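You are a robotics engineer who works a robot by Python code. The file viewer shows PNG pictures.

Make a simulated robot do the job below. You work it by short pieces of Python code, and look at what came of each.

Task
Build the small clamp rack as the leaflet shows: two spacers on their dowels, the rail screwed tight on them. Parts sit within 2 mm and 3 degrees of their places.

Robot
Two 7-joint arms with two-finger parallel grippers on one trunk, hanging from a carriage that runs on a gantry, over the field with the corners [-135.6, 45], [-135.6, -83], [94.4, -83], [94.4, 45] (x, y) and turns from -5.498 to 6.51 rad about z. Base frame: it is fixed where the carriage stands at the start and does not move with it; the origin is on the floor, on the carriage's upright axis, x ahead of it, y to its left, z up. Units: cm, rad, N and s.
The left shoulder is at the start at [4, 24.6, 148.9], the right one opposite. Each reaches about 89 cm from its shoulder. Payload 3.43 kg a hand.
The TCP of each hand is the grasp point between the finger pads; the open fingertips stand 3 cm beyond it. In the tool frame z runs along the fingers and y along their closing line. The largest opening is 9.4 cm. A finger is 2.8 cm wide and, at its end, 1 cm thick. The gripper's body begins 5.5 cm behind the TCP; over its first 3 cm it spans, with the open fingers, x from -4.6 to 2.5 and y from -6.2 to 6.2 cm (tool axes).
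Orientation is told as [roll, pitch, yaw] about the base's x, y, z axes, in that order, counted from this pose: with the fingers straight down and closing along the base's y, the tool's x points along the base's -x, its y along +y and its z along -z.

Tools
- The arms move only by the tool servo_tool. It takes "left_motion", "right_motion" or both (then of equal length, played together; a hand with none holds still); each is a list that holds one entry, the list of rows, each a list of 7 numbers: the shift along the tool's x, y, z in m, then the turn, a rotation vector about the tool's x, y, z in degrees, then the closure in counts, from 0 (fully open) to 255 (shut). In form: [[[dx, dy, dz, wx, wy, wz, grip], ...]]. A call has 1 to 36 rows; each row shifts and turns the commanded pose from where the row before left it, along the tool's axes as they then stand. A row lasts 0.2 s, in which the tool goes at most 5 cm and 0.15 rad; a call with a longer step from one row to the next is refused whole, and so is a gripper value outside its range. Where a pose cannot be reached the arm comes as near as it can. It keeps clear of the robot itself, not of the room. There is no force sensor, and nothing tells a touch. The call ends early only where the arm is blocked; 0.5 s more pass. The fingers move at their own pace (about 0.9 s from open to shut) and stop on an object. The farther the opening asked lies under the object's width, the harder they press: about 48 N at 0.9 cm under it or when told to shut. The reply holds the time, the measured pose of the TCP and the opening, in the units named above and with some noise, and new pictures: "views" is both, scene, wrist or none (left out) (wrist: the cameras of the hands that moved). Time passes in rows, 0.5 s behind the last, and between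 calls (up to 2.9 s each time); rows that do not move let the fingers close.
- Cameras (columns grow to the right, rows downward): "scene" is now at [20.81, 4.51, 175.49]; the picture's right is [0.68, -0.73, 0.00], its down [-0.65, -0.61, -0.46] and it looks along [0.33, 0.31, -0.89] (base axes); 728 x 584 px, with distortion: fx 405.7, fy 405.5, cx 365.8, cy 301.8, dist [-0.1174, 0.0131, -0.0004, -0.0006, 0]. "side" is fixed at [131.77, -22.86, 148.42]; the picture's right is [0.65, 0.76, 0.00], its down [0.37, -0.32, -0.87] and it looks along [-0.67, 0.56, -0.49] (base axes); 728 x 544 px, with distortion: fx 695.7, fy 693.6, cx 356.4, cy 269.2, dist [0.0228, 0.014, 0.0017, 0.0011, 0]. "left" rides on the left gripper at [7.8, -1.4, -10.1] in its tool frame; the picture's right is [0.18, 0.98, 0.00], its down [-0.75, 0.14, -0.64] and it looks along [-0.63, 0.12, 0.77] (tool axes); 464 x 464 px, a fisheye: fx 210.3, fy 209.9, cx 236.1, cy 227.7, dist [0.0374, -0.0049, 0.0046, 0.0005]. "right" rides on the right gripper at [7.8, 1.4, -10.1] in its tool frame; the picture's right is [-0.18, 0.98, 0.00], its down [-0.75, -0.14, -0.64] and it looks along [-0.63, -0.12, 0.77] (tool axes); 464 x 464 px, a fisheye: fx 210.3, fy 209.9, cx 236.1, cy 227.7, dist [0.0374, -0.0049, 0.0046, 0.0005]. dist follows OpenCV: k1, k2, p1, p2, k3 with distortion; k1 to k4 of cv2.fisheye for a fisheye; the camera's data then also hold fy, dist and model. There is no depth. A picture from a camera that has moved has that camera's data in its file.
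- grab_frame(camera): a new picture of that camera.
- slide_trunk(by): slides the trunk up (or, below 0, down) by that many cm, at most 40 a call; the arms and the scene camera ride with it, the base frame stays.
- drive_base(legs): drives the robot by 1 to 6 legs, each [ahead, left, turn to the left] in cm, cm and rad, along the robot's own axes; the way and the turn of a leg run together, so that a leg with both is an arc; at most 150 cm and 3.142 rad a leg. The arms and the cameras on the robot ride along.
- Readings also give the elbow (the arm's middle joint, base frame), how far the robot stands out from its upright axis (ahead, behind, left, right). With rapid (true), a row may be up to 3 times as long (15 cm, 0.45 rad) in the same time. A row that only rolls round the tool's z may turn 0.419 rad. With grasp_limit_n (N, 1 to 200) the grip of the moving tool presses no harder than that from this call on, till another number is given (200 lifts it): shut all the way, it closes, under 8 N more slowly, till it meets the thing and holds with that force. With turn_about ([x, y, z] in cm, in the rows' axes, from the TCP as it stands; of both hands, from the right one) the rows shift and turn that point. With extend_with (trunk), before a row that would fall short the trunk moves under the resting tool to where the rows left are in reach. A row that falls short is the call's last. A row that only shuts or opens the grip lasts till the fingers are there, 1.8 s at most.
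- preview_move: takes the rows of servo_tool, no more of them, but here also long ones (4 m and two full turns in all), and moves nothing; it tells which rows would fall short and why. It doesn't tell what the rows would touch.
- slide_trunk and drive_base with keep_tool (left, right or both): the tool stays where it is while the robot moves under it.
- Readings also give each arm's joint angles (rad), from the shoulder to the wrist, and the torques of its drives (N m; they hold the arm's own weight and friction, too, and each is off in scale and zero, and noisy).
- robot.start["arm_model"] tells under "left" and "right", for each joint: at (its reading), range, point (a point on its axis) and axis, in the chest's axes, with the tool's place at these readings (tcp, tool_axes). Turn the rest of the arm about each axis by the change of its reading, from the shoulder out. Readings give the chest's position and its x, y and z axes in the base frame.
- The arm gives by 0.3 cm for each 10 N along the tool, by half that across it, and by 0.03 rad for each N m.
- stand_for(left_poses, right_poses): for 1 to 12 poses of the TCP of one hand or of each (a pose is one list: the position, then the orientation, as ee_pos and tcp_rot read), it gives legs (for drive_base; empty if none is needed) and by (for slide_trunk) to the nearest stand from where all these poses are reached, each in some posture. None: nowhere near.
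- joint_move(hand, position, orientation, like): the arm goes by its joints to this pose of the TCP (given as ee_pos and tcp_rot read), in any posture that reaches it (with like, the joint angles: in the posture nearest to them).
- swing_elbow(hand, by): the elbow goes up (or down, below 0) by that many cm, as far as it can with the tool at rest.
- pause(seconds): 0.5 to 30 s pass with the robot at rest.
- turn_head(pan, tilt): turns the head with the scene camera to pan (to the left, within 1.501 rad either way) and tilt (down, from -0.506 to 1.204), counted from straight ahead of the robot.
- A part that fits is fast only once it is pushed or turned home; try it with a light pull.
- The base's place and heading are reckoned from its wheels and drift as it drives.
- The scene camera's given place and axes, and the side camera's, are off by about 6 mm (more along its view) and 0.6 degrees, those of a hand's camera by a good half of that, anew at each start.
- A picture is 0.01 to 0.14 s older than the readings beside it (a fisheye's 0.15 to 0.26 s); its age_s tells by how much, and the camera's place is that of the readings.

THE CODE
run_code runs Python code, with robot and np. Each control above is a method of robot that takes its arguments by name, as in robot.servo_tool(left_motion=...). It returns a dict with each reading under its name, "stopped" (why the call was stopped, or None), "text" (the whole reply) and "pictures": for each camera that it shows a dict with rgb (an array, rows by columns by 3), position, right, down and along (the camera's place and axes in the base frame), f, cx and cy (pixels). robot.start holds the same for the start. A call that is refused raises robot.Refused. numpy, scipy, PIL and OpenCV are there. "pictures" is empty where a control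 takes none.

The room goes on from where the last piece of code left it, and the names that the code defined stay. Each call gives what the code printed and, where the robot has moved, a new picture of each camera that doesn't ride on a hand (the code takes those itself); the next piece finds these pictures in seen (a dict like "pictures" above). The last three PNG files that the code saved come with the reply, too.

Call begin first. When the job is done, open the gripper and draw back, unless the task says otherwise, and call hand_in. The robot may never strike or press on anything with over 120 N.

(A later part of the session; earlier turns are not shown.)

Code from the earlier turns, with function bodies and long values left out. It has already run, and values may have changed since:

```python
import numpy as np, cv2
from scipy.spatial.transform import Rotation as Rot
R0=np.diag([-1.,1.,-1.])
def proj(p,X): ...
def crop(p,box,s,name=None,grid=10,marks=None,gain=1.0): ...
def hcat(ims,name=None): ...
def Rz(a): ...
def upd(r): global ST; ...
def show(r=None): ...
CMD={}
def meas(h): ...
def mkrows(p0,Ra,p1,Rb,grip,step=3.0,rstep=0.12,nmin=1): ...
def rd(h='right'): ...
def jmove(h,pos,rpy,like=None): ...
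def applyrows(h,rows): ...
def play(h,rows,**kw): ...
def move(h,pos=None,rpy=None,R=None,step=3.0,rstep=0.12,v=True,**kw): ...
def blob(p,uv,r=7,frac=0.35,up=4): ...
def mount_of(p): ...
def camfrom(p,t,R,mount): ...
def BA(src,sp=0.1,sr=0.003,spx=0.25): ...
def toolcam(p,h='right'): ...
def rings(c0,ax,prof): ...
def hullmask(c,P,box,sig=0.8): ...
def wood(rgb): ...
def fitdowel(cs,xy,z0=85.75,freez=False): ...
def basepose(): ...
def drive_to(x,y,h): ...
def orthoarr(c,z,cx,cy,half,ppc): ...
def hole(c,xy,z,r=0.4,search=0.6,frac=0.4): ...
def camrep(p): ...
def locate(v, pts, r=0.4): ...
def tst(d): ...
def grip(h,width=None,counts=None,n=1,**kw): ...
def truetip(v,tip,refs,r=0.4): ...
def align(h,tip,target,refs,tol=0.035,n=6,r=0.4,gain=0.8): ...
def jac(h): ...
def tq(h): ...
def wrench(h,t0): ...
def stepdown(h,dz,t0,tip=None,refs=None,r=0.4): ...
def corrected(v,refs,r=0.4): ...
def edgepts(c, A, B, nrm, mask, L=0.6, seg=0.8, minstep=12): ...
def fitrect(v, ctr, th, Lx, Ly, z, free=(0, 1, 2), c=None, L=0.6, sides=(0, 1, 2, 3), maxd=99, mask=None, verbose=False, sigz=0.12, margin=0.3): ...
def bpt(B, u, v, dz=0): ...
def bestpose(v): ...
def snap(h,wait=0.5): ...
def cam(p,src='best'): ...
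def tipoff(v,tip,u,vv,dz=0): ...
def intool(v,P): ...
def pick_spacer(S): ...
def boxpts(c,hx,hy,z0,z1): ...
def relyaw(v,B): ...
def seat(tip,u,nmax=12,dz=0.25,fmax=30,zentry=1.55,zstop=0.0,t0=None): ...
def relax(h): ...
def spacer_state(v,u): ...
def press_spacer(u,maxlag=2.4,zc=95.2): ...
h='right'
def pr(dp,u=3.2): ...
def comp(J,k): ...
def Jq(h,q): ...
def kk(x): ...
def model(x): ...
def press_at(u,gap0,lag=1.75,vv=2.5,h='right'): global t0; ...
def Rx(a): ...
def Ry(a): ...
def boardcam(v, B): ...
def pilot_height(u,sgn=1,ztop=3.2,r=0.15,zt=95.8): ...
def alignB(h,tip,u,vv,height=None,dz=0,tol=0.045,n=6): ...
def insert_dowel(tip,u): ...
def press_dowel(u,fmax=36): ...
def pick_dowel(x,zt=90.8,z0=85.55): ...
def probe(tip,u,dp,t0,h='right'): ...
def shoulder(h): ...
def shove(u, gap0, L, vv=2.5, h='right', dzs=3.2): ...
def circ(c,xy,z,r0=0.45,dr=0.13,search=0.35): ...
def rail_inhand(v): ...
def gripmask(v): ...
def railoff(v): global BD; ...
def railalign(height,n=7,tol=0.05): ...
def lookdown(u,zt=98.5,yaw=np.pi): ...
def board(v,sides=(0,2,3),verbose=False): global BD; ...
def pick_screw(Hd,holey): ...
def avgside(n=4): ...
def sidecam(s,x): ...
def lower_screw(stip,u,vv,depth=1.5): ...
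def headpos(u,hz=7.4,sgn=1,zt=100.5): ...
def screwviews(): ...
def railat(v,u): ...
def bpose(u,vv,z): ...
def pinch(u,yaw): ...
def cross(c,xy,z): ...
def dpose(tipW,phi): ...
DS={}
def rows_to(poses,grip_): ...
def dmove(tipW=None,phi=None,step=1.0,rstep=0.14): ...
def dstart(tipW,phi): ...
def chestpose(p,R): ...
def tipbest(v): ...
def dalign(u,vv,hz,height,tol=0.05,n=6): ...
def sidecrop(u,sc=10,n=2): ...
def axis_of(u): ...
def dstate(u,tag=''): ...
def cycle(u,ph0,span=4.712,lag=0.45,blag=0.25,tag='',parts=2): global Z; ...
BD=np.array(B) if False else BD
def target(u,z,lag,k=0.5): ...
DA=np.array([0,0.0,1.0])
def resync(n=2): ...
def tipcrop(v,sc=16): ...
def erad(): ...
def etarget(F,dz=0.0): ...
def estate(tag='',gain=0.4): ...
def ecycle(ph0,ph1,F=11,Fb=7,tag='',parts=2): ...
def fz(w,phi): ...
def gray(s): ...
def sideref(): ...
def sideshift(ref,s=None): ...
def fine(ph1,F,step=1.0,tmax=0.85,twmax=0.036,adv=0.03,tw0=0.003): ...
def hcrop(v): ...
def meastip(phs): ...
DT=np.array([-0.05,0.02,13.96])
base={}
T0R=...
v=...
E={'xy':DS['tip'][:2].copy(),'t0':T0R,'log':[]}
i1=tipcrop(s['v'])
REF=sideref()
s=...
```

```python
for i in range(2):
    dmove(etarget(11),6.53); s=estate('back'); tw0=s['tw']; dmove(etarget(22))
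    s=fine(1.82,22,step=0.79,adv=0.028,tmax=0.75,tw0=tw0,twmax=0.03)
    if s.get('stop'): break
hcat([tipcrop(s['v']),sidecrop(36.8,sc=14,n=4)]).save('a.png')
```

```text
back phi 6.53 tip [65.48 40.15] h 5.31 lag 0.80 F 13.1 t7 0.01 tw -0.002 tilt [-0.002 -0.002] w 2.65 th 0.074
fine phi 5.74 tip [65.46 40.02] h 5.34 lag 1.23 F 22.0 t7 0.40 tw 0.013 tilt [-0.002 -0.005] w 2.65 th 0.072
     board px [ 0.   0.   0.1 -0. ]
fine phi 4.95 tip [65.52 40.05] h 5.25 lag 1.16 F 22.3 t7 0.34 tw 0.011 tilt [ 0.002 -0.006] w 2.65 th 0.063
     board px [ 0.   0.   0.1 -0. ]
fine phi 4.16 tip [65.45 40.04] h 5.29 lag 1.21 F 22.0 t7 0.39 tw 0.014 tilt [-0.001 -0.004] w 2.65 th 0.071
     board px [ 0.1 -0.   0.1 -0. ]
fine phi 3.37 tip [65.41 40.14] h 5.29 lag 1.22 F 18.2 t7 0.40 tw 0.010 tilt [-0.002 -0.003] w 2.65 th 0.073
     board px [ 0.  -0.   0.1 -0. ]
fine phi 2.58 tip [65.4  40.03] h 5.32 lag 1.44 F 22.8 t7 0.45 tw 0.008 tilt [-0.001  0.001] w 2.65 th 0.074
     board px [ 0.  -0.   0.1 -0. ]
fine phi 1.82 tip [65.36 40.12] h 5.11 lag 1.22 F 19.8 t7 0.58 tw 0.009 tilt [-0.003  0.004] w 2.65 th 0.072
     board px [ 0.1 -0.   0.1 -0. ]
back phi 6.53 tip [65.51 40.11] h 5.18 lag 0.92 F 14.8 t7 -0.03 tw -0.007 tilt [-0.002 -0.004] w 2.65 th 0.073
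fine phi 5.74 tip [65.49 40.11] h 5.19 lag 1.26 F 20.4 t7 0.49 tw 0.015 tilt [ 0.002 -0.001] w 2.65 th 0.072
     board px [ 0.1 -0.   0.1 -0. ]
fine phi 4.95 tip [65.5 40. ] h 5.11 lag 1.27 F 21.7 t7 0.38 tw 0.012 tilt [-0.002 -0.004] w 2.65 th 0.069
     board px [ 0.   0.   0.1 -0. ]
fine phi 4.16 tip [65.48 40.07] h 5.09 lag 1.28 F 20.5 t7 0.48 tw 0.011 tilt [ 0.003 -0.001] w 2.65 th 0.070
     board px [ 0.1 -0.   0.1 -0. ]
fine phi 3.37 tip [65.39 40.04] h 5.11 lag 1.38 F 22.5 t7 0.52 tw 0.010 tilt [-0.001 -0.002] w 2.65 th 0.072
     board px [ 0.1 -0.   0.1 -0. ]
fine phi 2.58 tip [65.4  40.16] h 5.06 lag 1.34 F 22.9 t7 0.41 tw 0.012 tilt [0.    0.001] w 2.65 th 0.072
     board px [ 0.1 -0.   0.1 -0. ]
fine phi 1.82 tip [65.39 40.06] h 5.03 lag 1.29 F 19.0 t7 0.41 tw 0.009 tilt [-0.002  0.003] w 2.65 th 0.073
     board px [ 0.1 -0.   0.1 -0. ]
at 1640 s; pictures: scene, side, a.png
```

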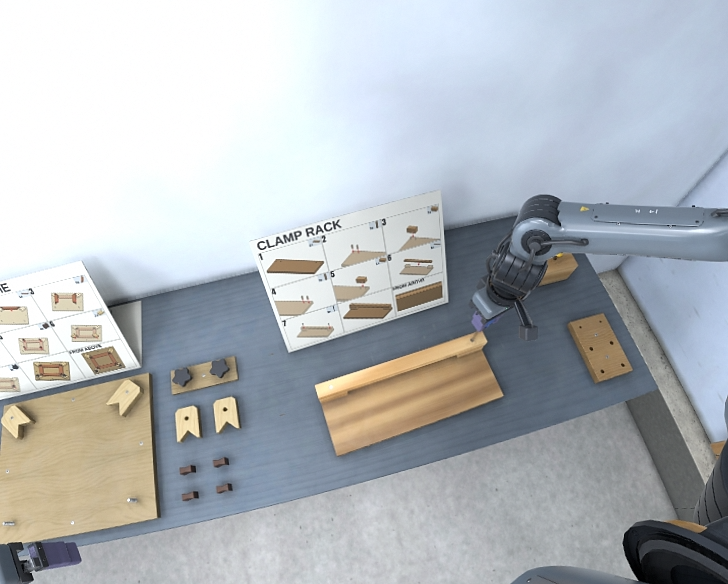

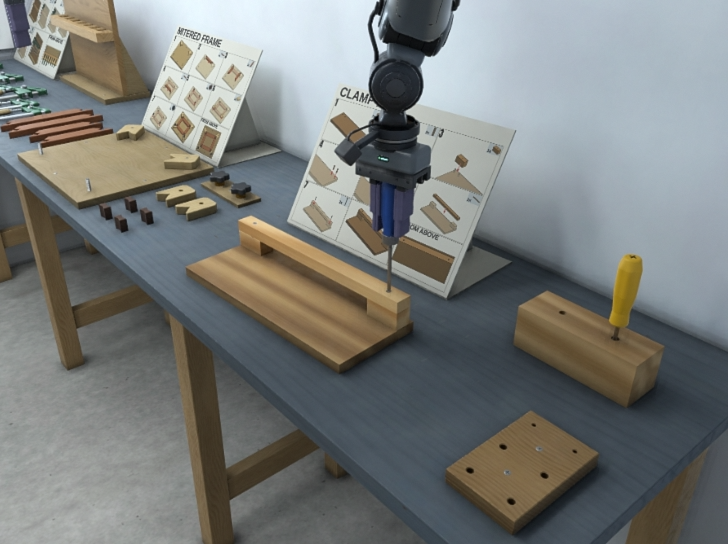

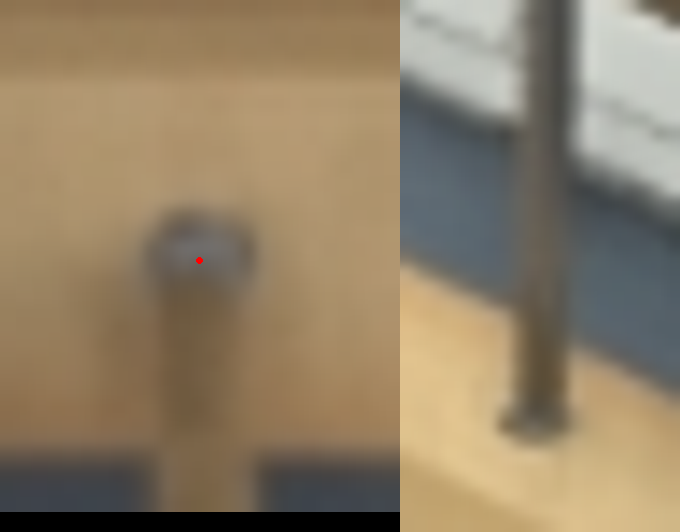

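```python
dmove(etarget(11),6.53); s=estate('back'); tw0=s['tw']; dmove(etarget(22))
CUR=[]
while DS['phi']>1.9:
    r=dmove(etarget(22,-0.005),DS['phi']-0.2,rstep=0.07); ta=tq(h)[6]-0.32
    s=estate('%.2f'%ta); CUR.append((DS['phi'],ta,s['t7'],s['tw']-tw0))
    if max(ta,s['t7'])>0.8: break
print(sideshift(REF))
hcat([tipcrop(s['v']),sidecrop(36.8,sc=14,n=4)]).save('a.png')
```

```text
back phi 6.53 tip [65.54 40.14] h 5.09 lag 1.01 F 15.3 t7 -0.03 tw -0.003 tilt [0. 0.] w 2.65 th 0.076
0.60 phi 6.33 tip [65.47 40.14] h 5.01 lag 1.22 F 18.5 t7 0.47 tw 0.008 tilt [0.008 0.005] w 2.65 th 0.070
0.63 phi 6.13 tip [65.56 40.12] h 4.98 lag 1.34 F 24.2 t7 0.40 tw 0.016 tilt [-0.001 -0.003] w 2.65 th 0.073
0.57 phi 5.93 tip [65.47 40.06] h 5.03 lag 1.30 F 21.1 t7 0.48 tw 0.011 tilt [-0.001 -0.003] w 2.65 th 0.071
0.61 phi 5.73 tip [65.54 40.07] h 4.96 lag 1.28 F 20.3 t7 0.59 tw 0.011 tilt [-0.002  0.   ] w 2.65 th 0.073
0.58 phi 5.53 tip [65.53 40.08] h 5.01 lag 1.40 F 23.6 t7 0.52 tw 0.013 tilt [ 0.002 -0.   ] w 2.65 th 0.071
0.58 phi 5.33 tip [65.48 40.1 ] h 4.95 lag 1.28 F 22.7 t7 0.49 tw 0.009 tilt [ 0.    -0.001] w 2.65 th 0.071
0.53 phi 5.13 tip [65.4  39.99] h 4.89 lag 1.20 F 20.9 t7 0.43 tw 0.013 tilt [-0.001  0.004] w 2.65 th 0.076
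0.63 phi 4.93 tip [65.46 40.02] h 4.99 lag 1.35 F 23.2 t7 0.44 tw 0.015 tilt [ 0.    -0.003] w 2.65 th 0.069
0.61 phi 4.73 tip [65.51 39.98] h 5.05 lag 1.35 F 19.5 t7 0.60 tw 0.013 tilt [0.005 0.003] w 2.65 th 0.087
0.42 phi 4.53 tip [65.43 40.13] h 4.93 lag 1.36 F 22.6 t7 0.42 tw 0.014 tilt [-0.004 -0.   ] w 2.65 th 0.072
0.36 phi 4.33 tip [65.45 40.15] h 4.93 lag 1.33 F 22.5 t7 0.48 tw 0.012 tilt [-0.004 -0.   ] w 2.65 th 0.070
0.51 phi 4.13 tip [65.49 40.12] h 4.98 lag 1.37 F 24.9 t7 0.42 tw 0.013 tilt [-0.001 -0.003] w 2.65 th 0.067
0.52 phi 3.93 tip [65.44 40.07] h 4.95 lag 1.22 F 18.6 t7 0.44 tw 0.015 tilt [0.001 0.   ] w 2.65 th 0.067
0.38 phi 3.73 tip [65.47 40.05] h 4.97 lag 1.39 F 22.1 t7 0.47 tw 0.014 tilt [ 0.001 -0.001] w 2.65 th 0.072
0.61 phi 3.53 tip [65.43 40.08] h 4.94 lag 1.36 F 22.9 t7 0.58 tw 0.018 tilt [0.003 0.   ] w 2.65 th 0.072
0.58 phi 3.33 tip [65.41 40.09] h 4.92 lag 1.31 F 21.9 t7 0.72 tw 0.022 tilt [0.002 0.001] w 2.65 th 0.067
0.77 phi 3.13 tip [65.38 40.14] h 4.91 lag 1.30 F 22.3 t7 0.83 tw 0.022 tilt [0.    0.002] w 2.65 th 0.071
[ 0.1 -0.   0.1 -0. ]
at 1673 s; pictures: scene, side, a.png
```

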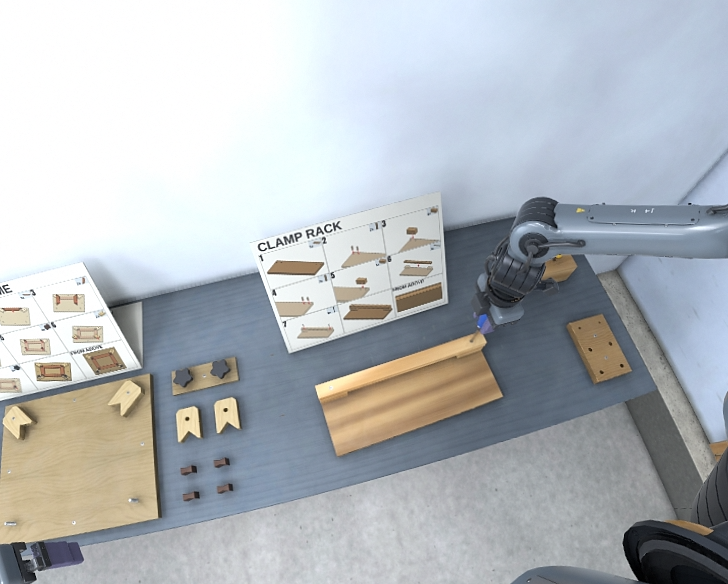

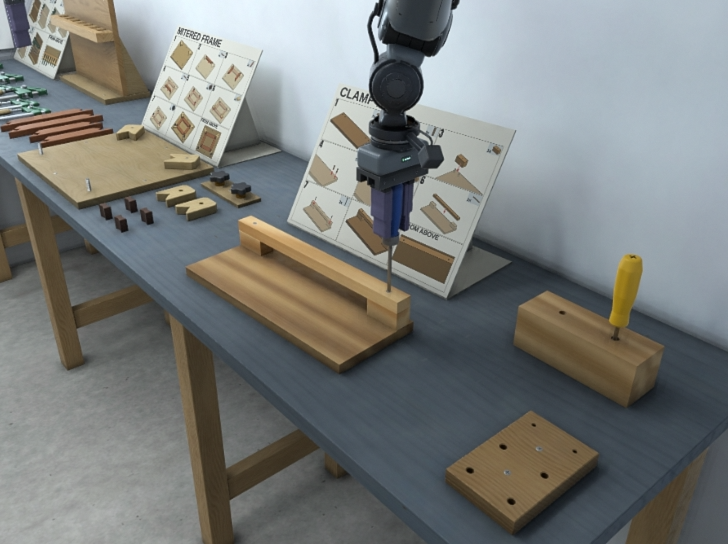

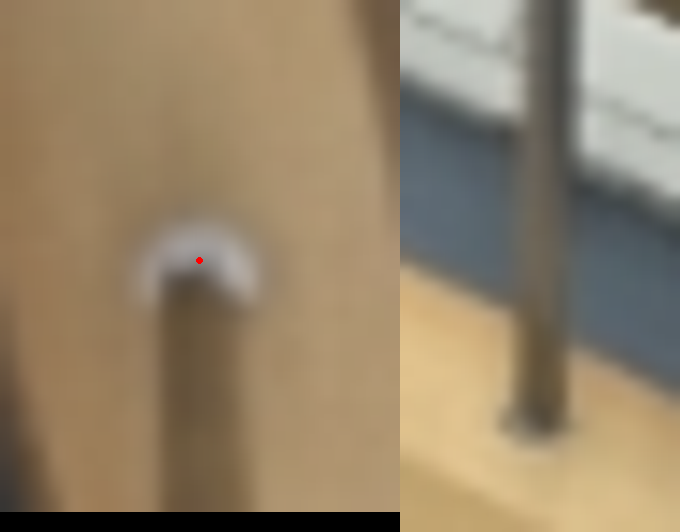

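```python
def tread(n=3):
    ts=[];ws=[]
    for i in range(n):
        v=snap(h); ts.append(v['tq'][6]-0.32); ws.append(Rot.from_matrix(v['best'][1]@v['cmd'][1].T).as_rotvec()[2])
    return np.mean(ts),np.mean(ws)
for k in range(9):
    dmove(etarget(28,-0.002),DS['phi']-0.1,rstep=0.05); ta=tq(h)[6]-0.32
    s=estate('%.2f'%ta); t,w=tread(1); sh=sideshift(REF)
    tm=np.mean([ta,s['t7'],t]); print('    mean t %.2f  twist %.3f'%(tm,(w+s['tw'])/2-tw0),sh)
    CUR.append((DS['phi'],ta,s['t7'],s['tw']-tw0))
    if tm>1.25 or np.abs(sh).max()>1.5: break
hcat([tipcrop(s['v']),sidecrop(36.8,sc=14,n=4)]).save('a.png')
```

```text
0.89 phi 3.03 tip [65.43 40.04] h 4.89 lag 1.53 F 26.2 t7 0.87 tw 0.025 tilt [-0.003 -0.002] w 2.65 th 0.071
    mean t 0.87  twist 0.029 [ 0.1 -0.   0.1 -0. ]
0.99 phi 2.93 tip [65.41 40.1 ] h 4.95 lag 1.66 F 29.2 t7 0.77 tw 0.027 tilt [-0. -0.] w 2.65 th 0.071
    mean t 0.80  twist 0.028 [ 0.1 -0.   0.  -0. ]
1.06 phi 2.83 tip [65.44 40.08] h 4.99 lag 1.66 F 26.4 t7 1.12 tw 0.031 tilt [-0.003  0.001] w 2.65 th 0.072
    mean t 1.06  twist 0.033 [ 0.1 -0.   0.  -0. ]
1.23 phi 2.73 tip [65.37 40.18] h 4.95 lag 1.69 F 29.2 t7 1.04 tw 0.032 tilt [-0.002 -0.003] w 2.65 th 0.074
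    mean t 1.11  twist 0.034 [ 0.1 -0.   0.  -0. ]
0.62 phi 2.63 tip [65.34 40.18] h 5.00 lag 1.68 F 26.4 t7 0.97 tw 0.028 tilt [-0. -0.] w 2.68 th 0.071
    mean t 0.86  twist 0.032 [ 0.2 -0.1  0.1 -0. ]
1.35 phi 2.53 tip [65.41 40.11] h 4.86 lag 1.62 F 28.0 t7 1.06 tw 0.033 tilt [-0.001  0.001] w 2.68 th 0.073
    mean t 1.10  twist 0.036 [ 0.1 -0.1  0.  -0. ]
1.27 phi 2.43 tip [65.35 40.18] h 4.91 lag 1.66 F 28.9 t7 0.71 tw 0.033 tilt [0.    0.001] w 2.68 th 0.071
    mean t 1.03  twist 0.037 [ 0.2 -0.1  0.  -0. ]
0.32 phi 2.33 tip [65.4  40.17] h 4.91 lag 1.63 F 25.1 t7 1.12 tw 0.032 tilt [0.    0.003] w 2.68 th 0.071
    mean t 0.83  twist 0.035 [ 0.2 -0.1  0.  -0. ]
1.06 phi 2.23 tip [65.32 40.25] h 4.91 lag 1.76 F 28.5 t7 1.10 tw 0.034 tilt [-0.002  0.002] w 2.69 th 0.075
    mean t 0.87  twist 0.033 [ 0.3 -0.2 -0.  -0. ]
at 1690 s; pictures: scene, side, a.png
```

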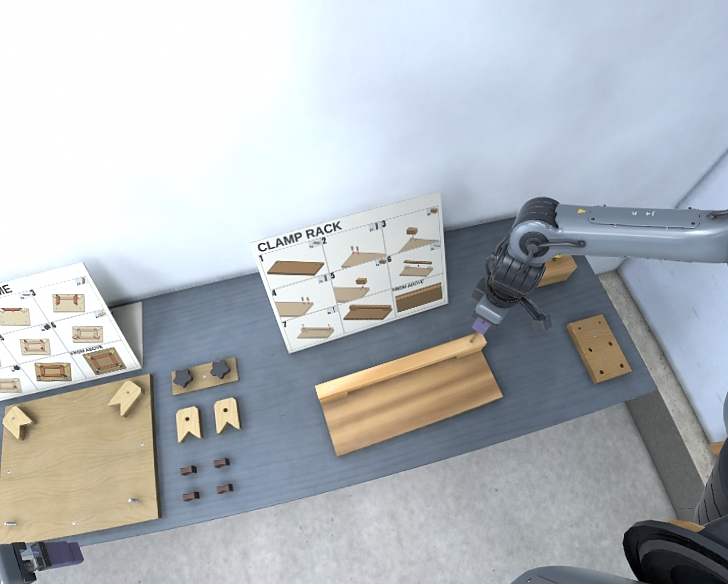

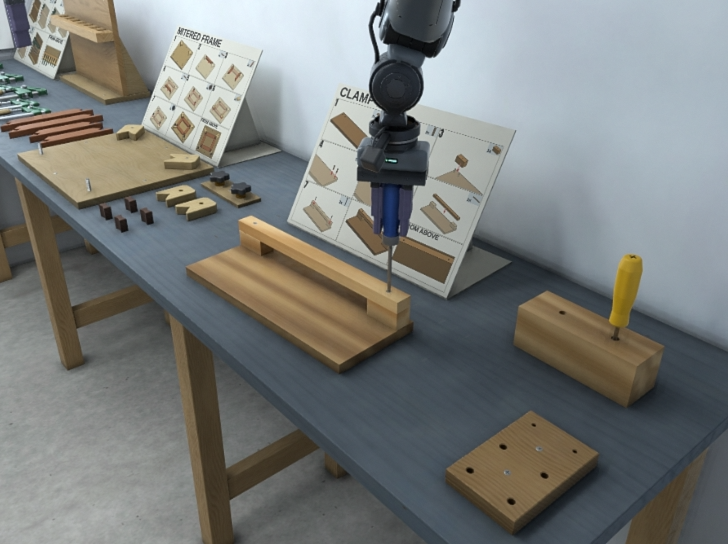

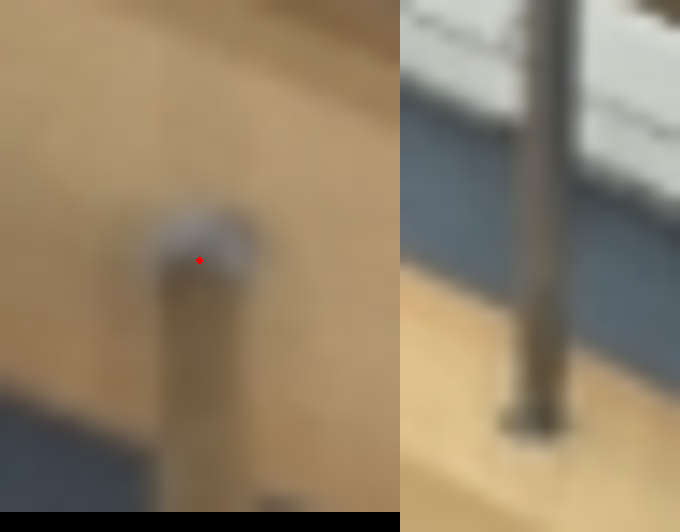

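```python
for F in (28,28,22,17,12,8):
    dmove(etarget(F)); s=estate('F%d'%F); t,w=tread(2); print('    t %.2f twist %.3f'%(t,(2*w+s['tw'])/3-tw0))
```

```text
F28 phi 2.23 tip [65.38 40.2 ] h 4.87 lag 1.69 F 28.6 t7 1.10 tw 0.031 tilt [-0.002  0.002] w 2.69 th 0.072
    t 1.01 twist 0.035
F28 phi 2.23 tip [65.38 40.2 ] h 4.87 lag 1.66 F 27.8 t7 1.10 tw 0.031 tilt [-0.002  0.002] w 2.69 th 0.072
    t 1.14 twist 0.033
F22 phi 2.23 tip [65.32 40.24] h 4.90 lag 1.45 F 23.5 t7 1.24 tw 0.027 tilt [-0.003  0.001] w 2.69 th 0.075
    t 1.27 twist 0.028
STOPPED stopped in row 1 (right hand): the arm was blocked; the commanded pose is now the measured one
Traceback (most recent call last):
  File "code132", line 2, in <module>
    dmove(etarget(F)); s=estate('F%d'%F); t,w=tread(2); print('    t %.2f twist %.3f'%(t,(2*w+s['tw'])/3-tw0))
    ~~~~~^^^^^^^^^^^^
  File "code94", line 15, in dmove
    r=play(h,rows_to([dpose(t0_+(t1-t0_)*(i+1)/n,f0+(f1-f0)*(i+1)/n) for i in range(n)],GR[h]))
  File "code12", line 17, in play
    print('STOPPED',r['stopped']); CMD[h]=meas(h); raise RuntimeError('stopped: '+str(r['stopped']))
                                                   ^^^^^^^^^^^^^^^^^^^^^^^^^^^^^^^^^^^^^^^^^^^^^^^^^
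RuntimeError: stopped: stopped in row 1 (right hand): the arm was blocked; the commanded pose is now the measured one
at 1696 s; pictures: scene, side
```

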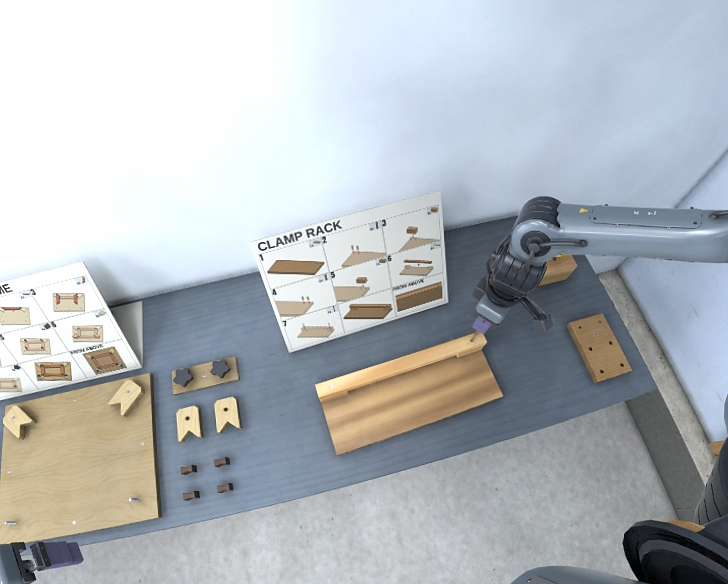

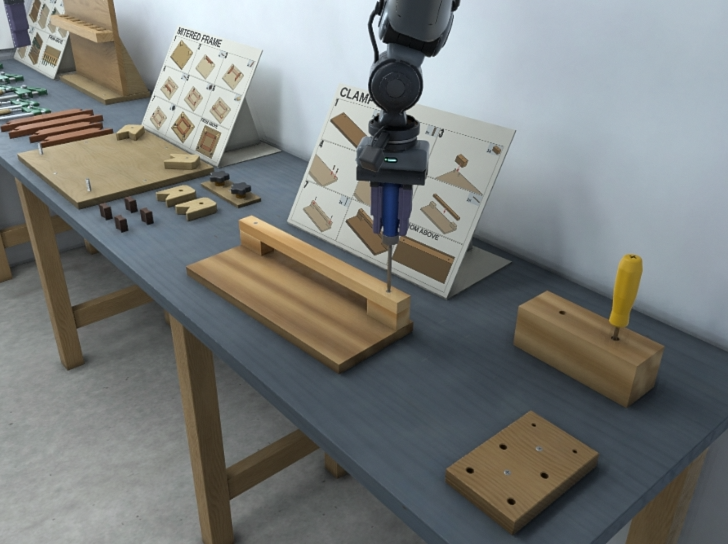

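```python
v=snap(h); CMD[h]=v['best']; 
DS['tip']=CMD[h][0]+CMD[h][1]@DT
M=CMD[h][1]@R0.T; ph=np.arctan2(M[1,0],M[0,0])%(2*np.pi); DS['phi']=ph
print(DS, Rot.from_matrix(CMD[h][1]@dpose(DS['tip'],ph)[1].T).as_rotvec())
E['xy']=DS['tip'][:2].copy()
s=estate('now'); print(sideshift(REF))
hcat([tipcrop(s['v']),sidecrop(36.8,sc=14,n=4),hcrop(s['v'])]).save('a.png')
```

```text
{'tip': array([65.359, 40.17 , 92.247]), 'phi': np.float64(2.2465237701625305)} [0.005 0.005 0.   ]
now phi 2.25 tip [65.37 40.15] h 5.12 lag 0.22 F 0.1 t7 0.02 tw 0.003 tilt [-0.004  0.007] w 2.68 th 0.069
[ 0.9 -0.2 -0.6  0. ]
at 1697 s; pictures: scene, side, a.png
```

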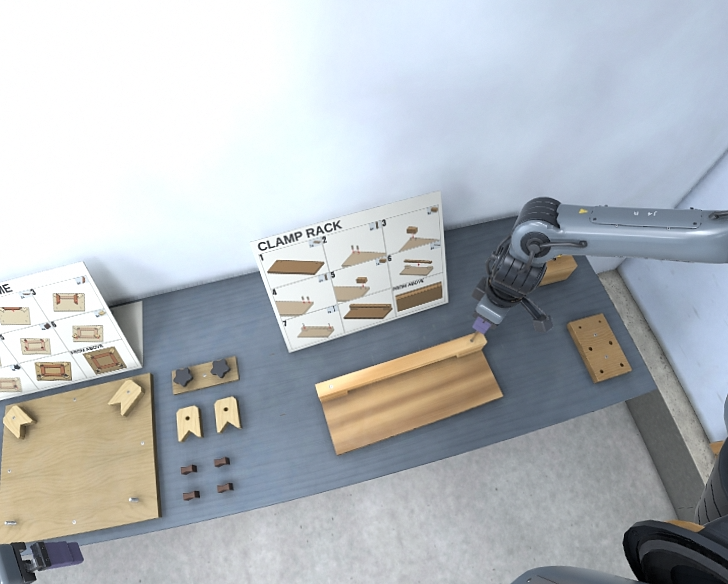

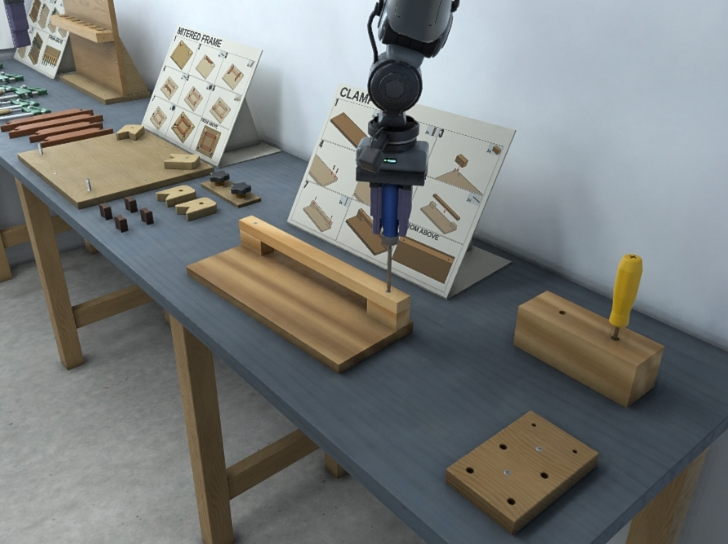

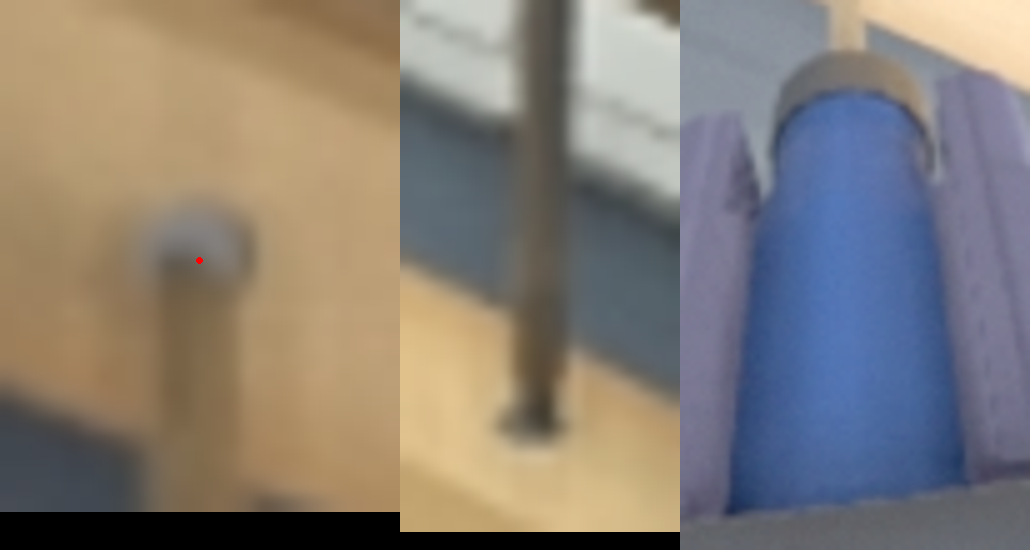

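```python
REF=sideref()
dmove(etarget(6)); s=estate('p'); dmove(etarget(11),DS['phi']+1.2); s=estate('back'); tw0=np.mean([s['tw'],tread(2)[1]]); print('tw0',tw0)
dmove(etarget(20)); s=estate('p'); dmove(etarget(28)); s=estate('p')
```

```text
p phi 2.25 tip [65.38 40.02] h 5.01 lag 0.35 F 5.0 t7 0.01 tw 0.010 tilt [ 0.003 -0.001] w 2.68 th 0.066
back phi 3.45 tip [65.39 39.93] h 4.92 lag 0.52 F 13.6 t7 -0.01 tw -0.002 tilt [ 0.004 -0.01 ] w 2.67 th 0.067
tw0 -0.0018132162546115173
p phi 3.45 tip [65.36 39.94] h 4.90 lag 0.76 F 21.4 t7 -0.01 tw -0.001 tilt [ 0.006 -0.009] w 2.67 th 0.067
p phi 3.45 tip [65.36 40.05] h 4.96 lag 1.10 F 25.8 t7 -0.01 tw -0.001 tilt [ 0.003 -0.001] w 2.67 th 0.069
at 1704 s; pictures: scene, side
```

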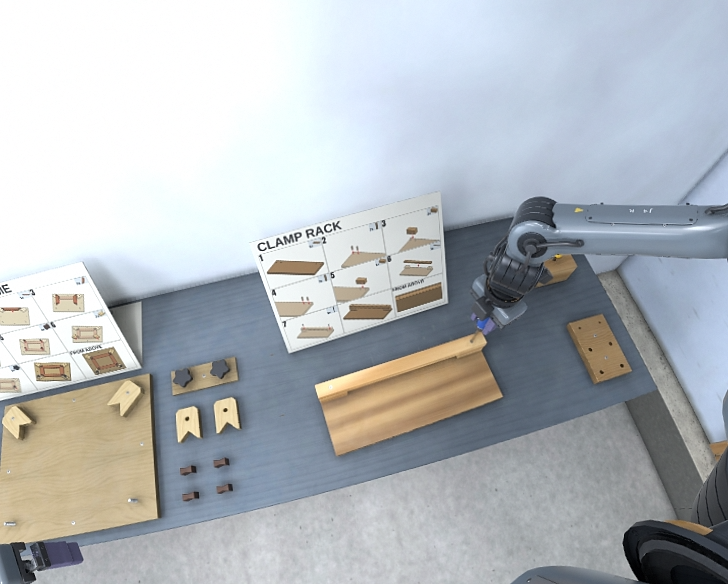

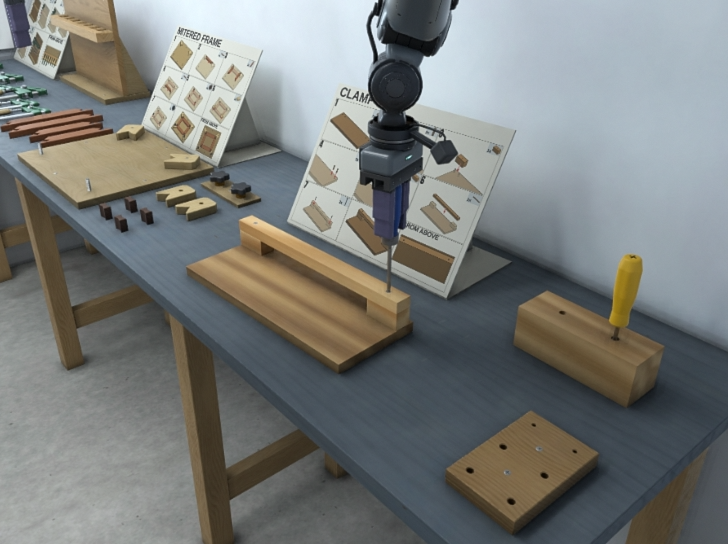

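```python
grip(h,counts=255,grasp_limit_n=34); s=estate('g34')
def wind(n,step,F,tstop):
    out=[]
    for k in range(n):
        dmove(etarget(F),DS['phi']-step,rstep=0.05); ta=tq(h)[6]-0.32
        s=estate('%.2f'%ta,gain=0.25); t,w=tread(1); sh=sideshift(REF)
        tw=(w+s['tw'])/2-tw0; print('    t %.2f %.2f %.2f twist %.3f'%(ta,s['t7'],t,tw),sh); out.append(tw)
        if tw>tstop or np.abs(sh).max()>1.5: break
    return s,out
s,out=wind(8,0.04,28,0.033)
```

```text
right grip 255 -> 2.7
g34 phi 3.45 tip [65.36 40.06] h 4.90 lag 1.04 F 26.0 t7 0.01 tw -0.002 tilt [ 0.002 -0.   ] w 2.70 th 0.070
0.01 phi 3.41 tip [65.34 39.99] h 4.88 lag 1.10 F 28.8 t7 -0.01 tw -0.000 tilt [0.001 0.001] w 2.70 th 0.067
    t 0.01 -0.01 -0.03 twist 0.002 [ 0. -0. -0. -0.]
0.03 phi 3.37 tip [65.29 40.  ] h 4.87 lag 1.06 F 25.9 t7 0.02 tw 0.003 tilt [0.    0.001] w 2.70 th 0.065
    t 0.03 0.02 -0.01 twist 0.004 [ 0. -0. -0. -0.]
-0.01 phi 3.33 tip [65.34 39.98] h 4.90 lag 1.18 F 28.6 t7 0.01 tw 0.001 tilt [ 0.001 -0.001] w 2.70 th 0.064
    t -0.01 0.01 0.00 twist 0.003 [ 0.1 -0.  -0.  -0. ]
0.70 phi 3.29 tip [65.33 40.  ] h 4.96 lag 1.21 F 29.0 t7 0.79 tw 0.030 tilt [0.003 0.002] w 2.70 th 0.065
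    t 0.70 0.79 0.74 twist 0.032 [ 0. -0. -0. -0.]
0.71 phi 3.25 tip [65.3  40.04] h 4.89 lag 1.10 F 22.7 t7 1.32 tw 0.034 tilt [0.002 0.004] w 2.72 th 0.059
    t 0.71 1.32 1.04 twist 0.036 [ 0.  -0.  -0.1 -0. ]
at 1713 s; pictures: scene, side
```

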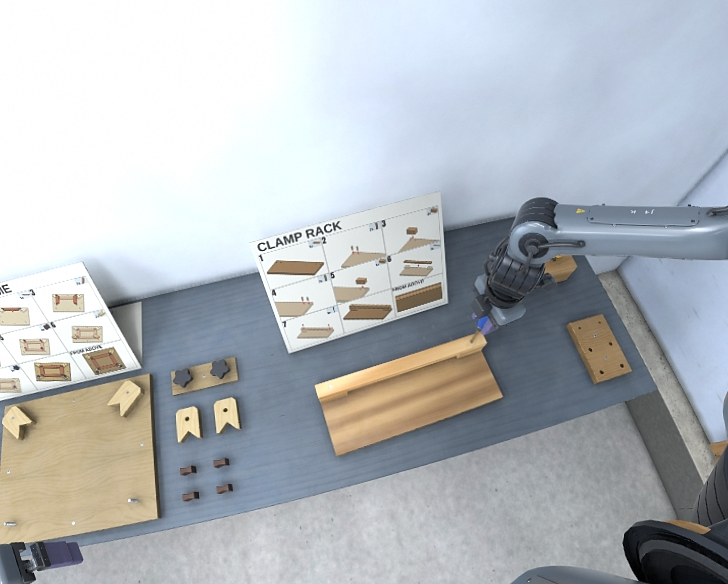

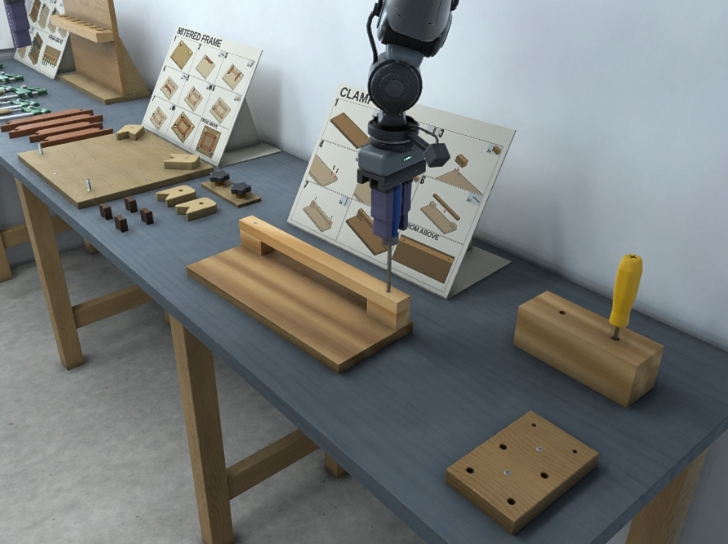

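```python
dmove(etarget(26),DS['phi']+0.09,rstep=0.05); grip(h,counts=255,grasp_limit_n=200); s=estate('unwound')
dmove(etarget(9),DS['phi']+0.0); s=estate('ease'); dmove(etarget(9)); s=estate('ease')
tw0=np.mean([s['tw'],tread(2)[1]]); print('tw0',tw0)
s,out=wind(7,0.02,9,0.033)
```

```text
right grip 255 -> 2.72
unwound phi 3.34 tip [65.34 40.09] h 4.87 lag 1.21 F 30.2 t7 0.03 tw 0.002 tilt [-0.002 -0.002] w 2.72 th 0.063
ease phi 3.34 tip [65.36 40.04] h 4.91 lag 0.37 F 8.6 t7 0.00 tw 0.001 tilt [-0.002 -0.   ] w 2.72 th 0.062
ease phi 3.34 tip [65.37 40.03] h 4.89 lag 0.37 F 8.6 t7 0.00 tw 0.001 tilt [-0.001 -0.001] w 2.72 th 0.064
tw0 0.0013600940892902614
-0.05 phi 3.32 tip [65.34 39.91] h 5.06 lag 0.55 F 10.8 t7 0.03 tw 0.002 tilt [ 0.001 -0.001] w 2.72 th 0.064
    t -0.05 0.03 -0.01 twist 0.001 [ 0.  -0.  -0.1 -0. ]
0.03 phi 3.30 tip [65.34 40.  ] h 5.01 lag 0.43 F 8.7 t7 0.04 tw 0.003 tilt [0.    0.002] w 2.72 th 0.063
    t 0.03 0.04 0.03 twist 0.001 [ 0.1 -0.  -0.1 -0. ]
0.61 phi 3.28 tip [65.35 40.07] h 4.96 lag 0.38 F 13.1 t7 1.19 tw 0.017 tilt [-0.     0.003] w 2.71 th 0.065
    t 0.61 1.19 0.81 twist 0.015 [ 0.3 -0.2 -0.3 -0. ]
-0.02 phi 3.26 tip [65.41 39.91] h 4.92 lag 0.18 F 6.1 t7 -0.09 tw 0.003 tilt [ 0.001 -0.001] w 2.71 th 0.053
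    t -0.02 -0.09 0.07 twist 0.001 [ 0.6 -0.6 -0.9 -0.1]
-0.05 phi 3.24 tip [65.47 39.92] h 4.93 lag 0.31 F 3.4 t7 0.06 tw 0.014 tilt [ 0.002 -0.002] w 2.71 th 0.056
    t -0.05 0.06 0.00 twist 0.013 [ 2.2 -1.3 -1.6 -0.2]
at 1726 s; pictures: scene, side
```

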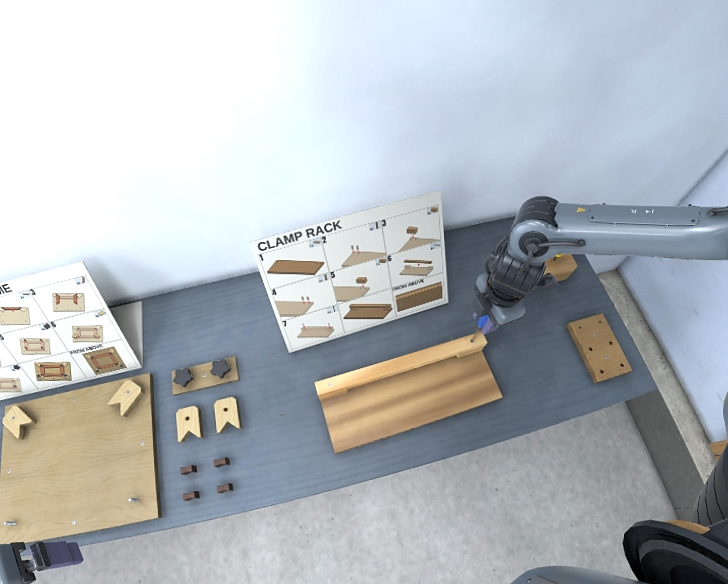

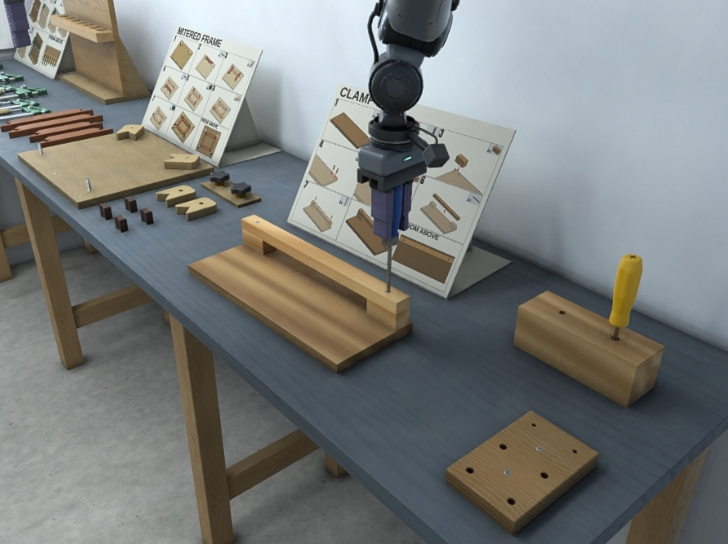

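```python
dmove(etarget(8),DS['phi']+0.6); s=estate('back'); 
for F in (12,20,28,35,40):
    dmove(etarget(F),step=0.2); s=estate('press')
REF=sideref()
tw0=np.mean([s['tw'],tread(3)[1]]); print('tw0',tw0)
hcat([tipcrop(s['v']),sidecrop(36.8,sc=14,n=4)]).save('a.png')
```

```text
back phi 3.84 tip [65.48 39.95] h 4.83 lag 0.40 F 14.0 t7 -0.02 tw -0.004 tilt [-0.   -0.01] w 2.71 th 0.049
press phi 3.84 tip [65.52 39.93] h 4.97 lag 0.46 F 10.4 t7 0.00 tw -0.002 tilt [ 0.001 -0.001] w 2.71 th 0.050
press phi 3.84 tip [65.51 39.92] h 4.97 lag 0.86 F 19.3 t7 0.03 tw -0.002 tilt [ 0.002 -0.   ] w 2.71 th 0.048
press phi 3.84 tip [65.51 39.93] h 4.97 lag 1.22 F 29.7 t7 0.02 tw -0.002 tilt [ 0.002 -0.   ] w 2.71 th 0.049
press phi 3.84 tip [65.42 39.92] h 4.89 lag 1.37 F 33.9 t7 0.05 tw -0.002 tilt [0.001 0.   ] w 2.71 th 0.049
press phi 3.84 tip [65.42 39.93] h 4.89 lag 1.63 F 41.4 t7 -0.01 tw -0.002 tilt [0.001 0.001] w 2.67 th 0.049
tw0 -0.001992532576449362
at 1735 s; pictures: scene, side, a.png
```

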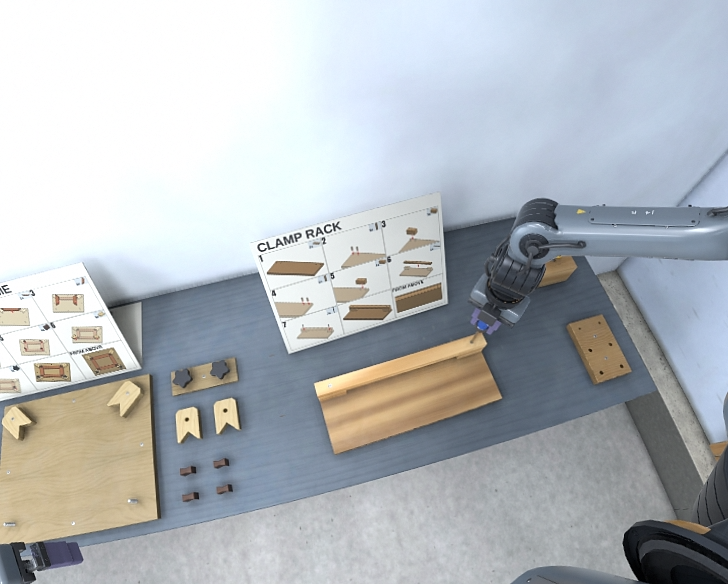

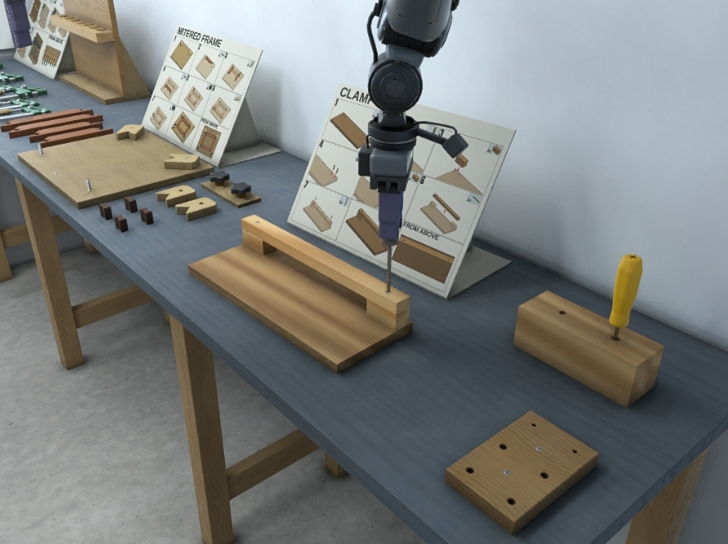

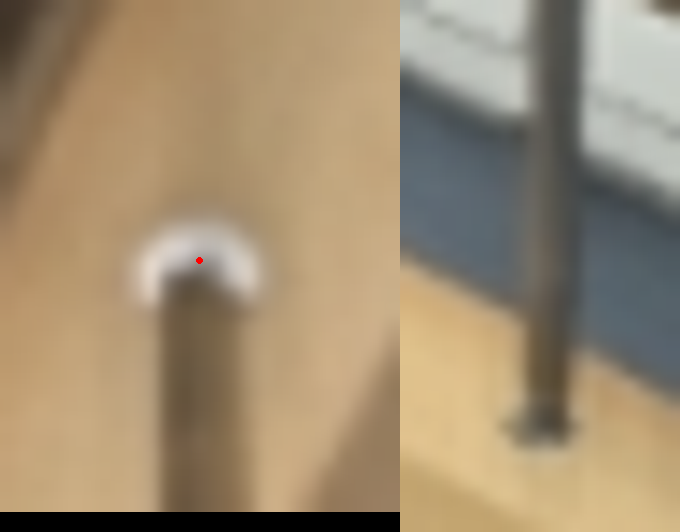

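```python
s,out=wind(9,0.04,40,0.044)
```

```text
-0.03 phi 3.80 tip [65.37 39.96] h 4.94 lag 1.61 F 38.9 t7 0.00 tw 0.001 tilt [0.001 0.001] w 2.67 th 0.050
    t -0.03 0.00 -0.01 twist 0.003 [ 0. -0.  0. -0.]
0.01 phi 3.76 tip [65.4  39.95] h 4.87 lag 1.60 F 38.9 t7 0.01 tw -0.002 tilt [0.001 0.002] w 2.67 th 0.052
    t 0.01 0.01 -0.01 twist 0.000 [ 0.  0.  0. -0.]
0.05 phi 3.72 tip [65.44 40.  ] h 4.90 lag 1.67 F 41.9 t7 -0.03 tw -0.001 tilt [-0.001 -0.002] w 2.67 th 0.052
    t 0.05 -0.03 0.02 twist 0.001 [ 0.  0.  0. -0.]
0.04 phi 3.68 tip [65.43 40.02] h 4.96 lag 1.65 F 41.5 t7 0.02 tw -0.000 tilt [ 0.001 -0.001] w 2.67 th 0.051
    t 0.04 0.02 -0.01 twist 0.002 [-0.  0.  0. -0.]
0.04 phi 3.64 tip [65.45 39.88] h 4.88 lag 1.51 F 39.6 t7 0.02 tw 0.001 tilt [0.001 0.002] w 2.67 th 0.049
    t 0.04 0.02 0.02 twist 0.003 [ 0.  0.  0. -0.]
0.70 phi 3.60 tip [65.48 39.91] h 4.86 lag 1.51 F 39.3 t7 0.68 tw 0.024 tilt [-0.001  0.002] w 2.67 th 0.050
    t 0.70 0.68 0.56 twist 0.027 [ 0. -0.  0. -0.]
1.63 phi 3.56 tip [65.51 39.89] h 4.85 lag 1.53 F 42.5 t7 1.46 tw 0.047 tilt [0.005 0.003] w 2.67 th 0.051
    t 1.63 1.46 1.46 twist 0.049 [ 0.  0.  0. -0.]
at 1745 s; pictures: scene, side
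```

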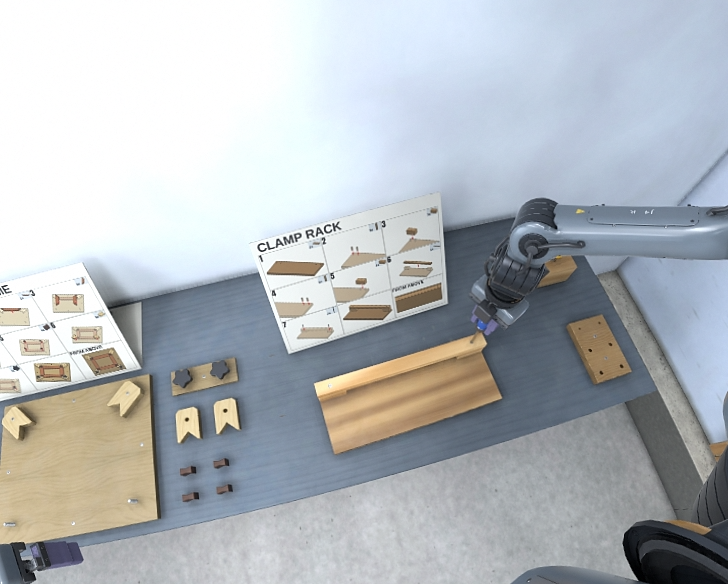

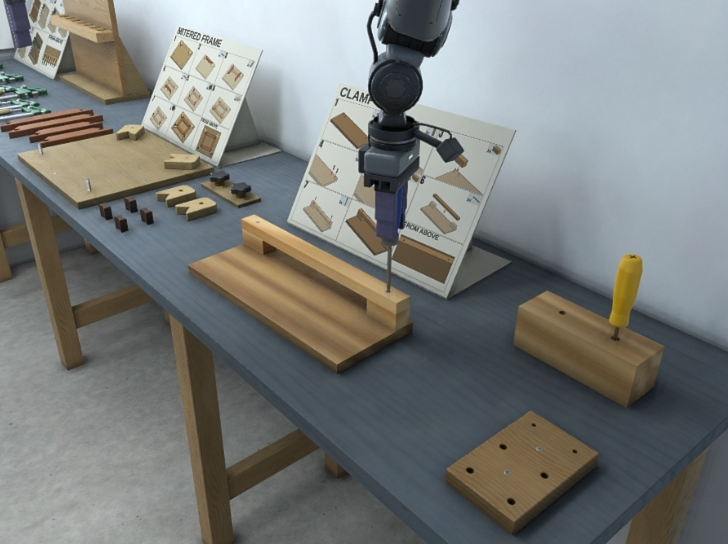

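```python
dmove(etarget(40),DS['phi']+0.1,rstep=0.05); s=estate('unwound')
dmove(etarget(4),step=0.4); s=estate('ease')
dmove(etarget(0)+[0,0,0.6],step=0.3); dmove(DS['tip']+[0,0,2.5]); resync()
v=snap(h); B=board(v); print(B,tipoff(v,DT,36.8,2.5,0)[0])
m=proj(cam(v),bpt(B,36.8,2.5,5.2))[0]
c=crop(v['rgb'],(m[0]-30,m[1]-25,m[0]+30,m[1]+35),10,grid=0)
sc_=sidecrop(36.8,sc=14,n=6)
dmove(DS['tip']+[0,0,3.5],4.7)
PL=bpt(BD,3.2,2.5); print(PL)
dmove(np.r_[PL[:2],98.8],step=2.0); dmove(np.r_[PL[:2],94.5],6.3); resync()
v,d=dalign(3.2,2.5,5.22,0.9)
hcat([c,sc_,tipcrop(v),sidecrop(3.2,sc=14,n=4)]).save('a.png')
```

```text
unwound phi 3.66 tip [65.42 39.97] h 4.87 lag 1.44 F 36.8 t7 0.03 tw -0.001 tilt [0.001 0.001] w 2.66 th 0.054
ease phi 3.66 tip [65.49 40.06] h 4.87 lag 0.06 F 2.4 t7 0.01 tw -0.001 tilt [0.    0.001] w 2.66 th 0.053
resync [-0.137 -0.157 -0.193] [0.    0.001 0.001]
[48.907 33.652  0.051 87.34  40.04  16.04 ] [ 0.005 -0.094  7.816]
[31.828 38.308 87.34 ]
resync [0.068 0.115 0.078] [-0.002 -0.001 -0.   ]
  off [-0.072  0.132  2.018]
  off [0.023 0.004 0.952]
at 1763 s; pictures: scene, side, a.png
```

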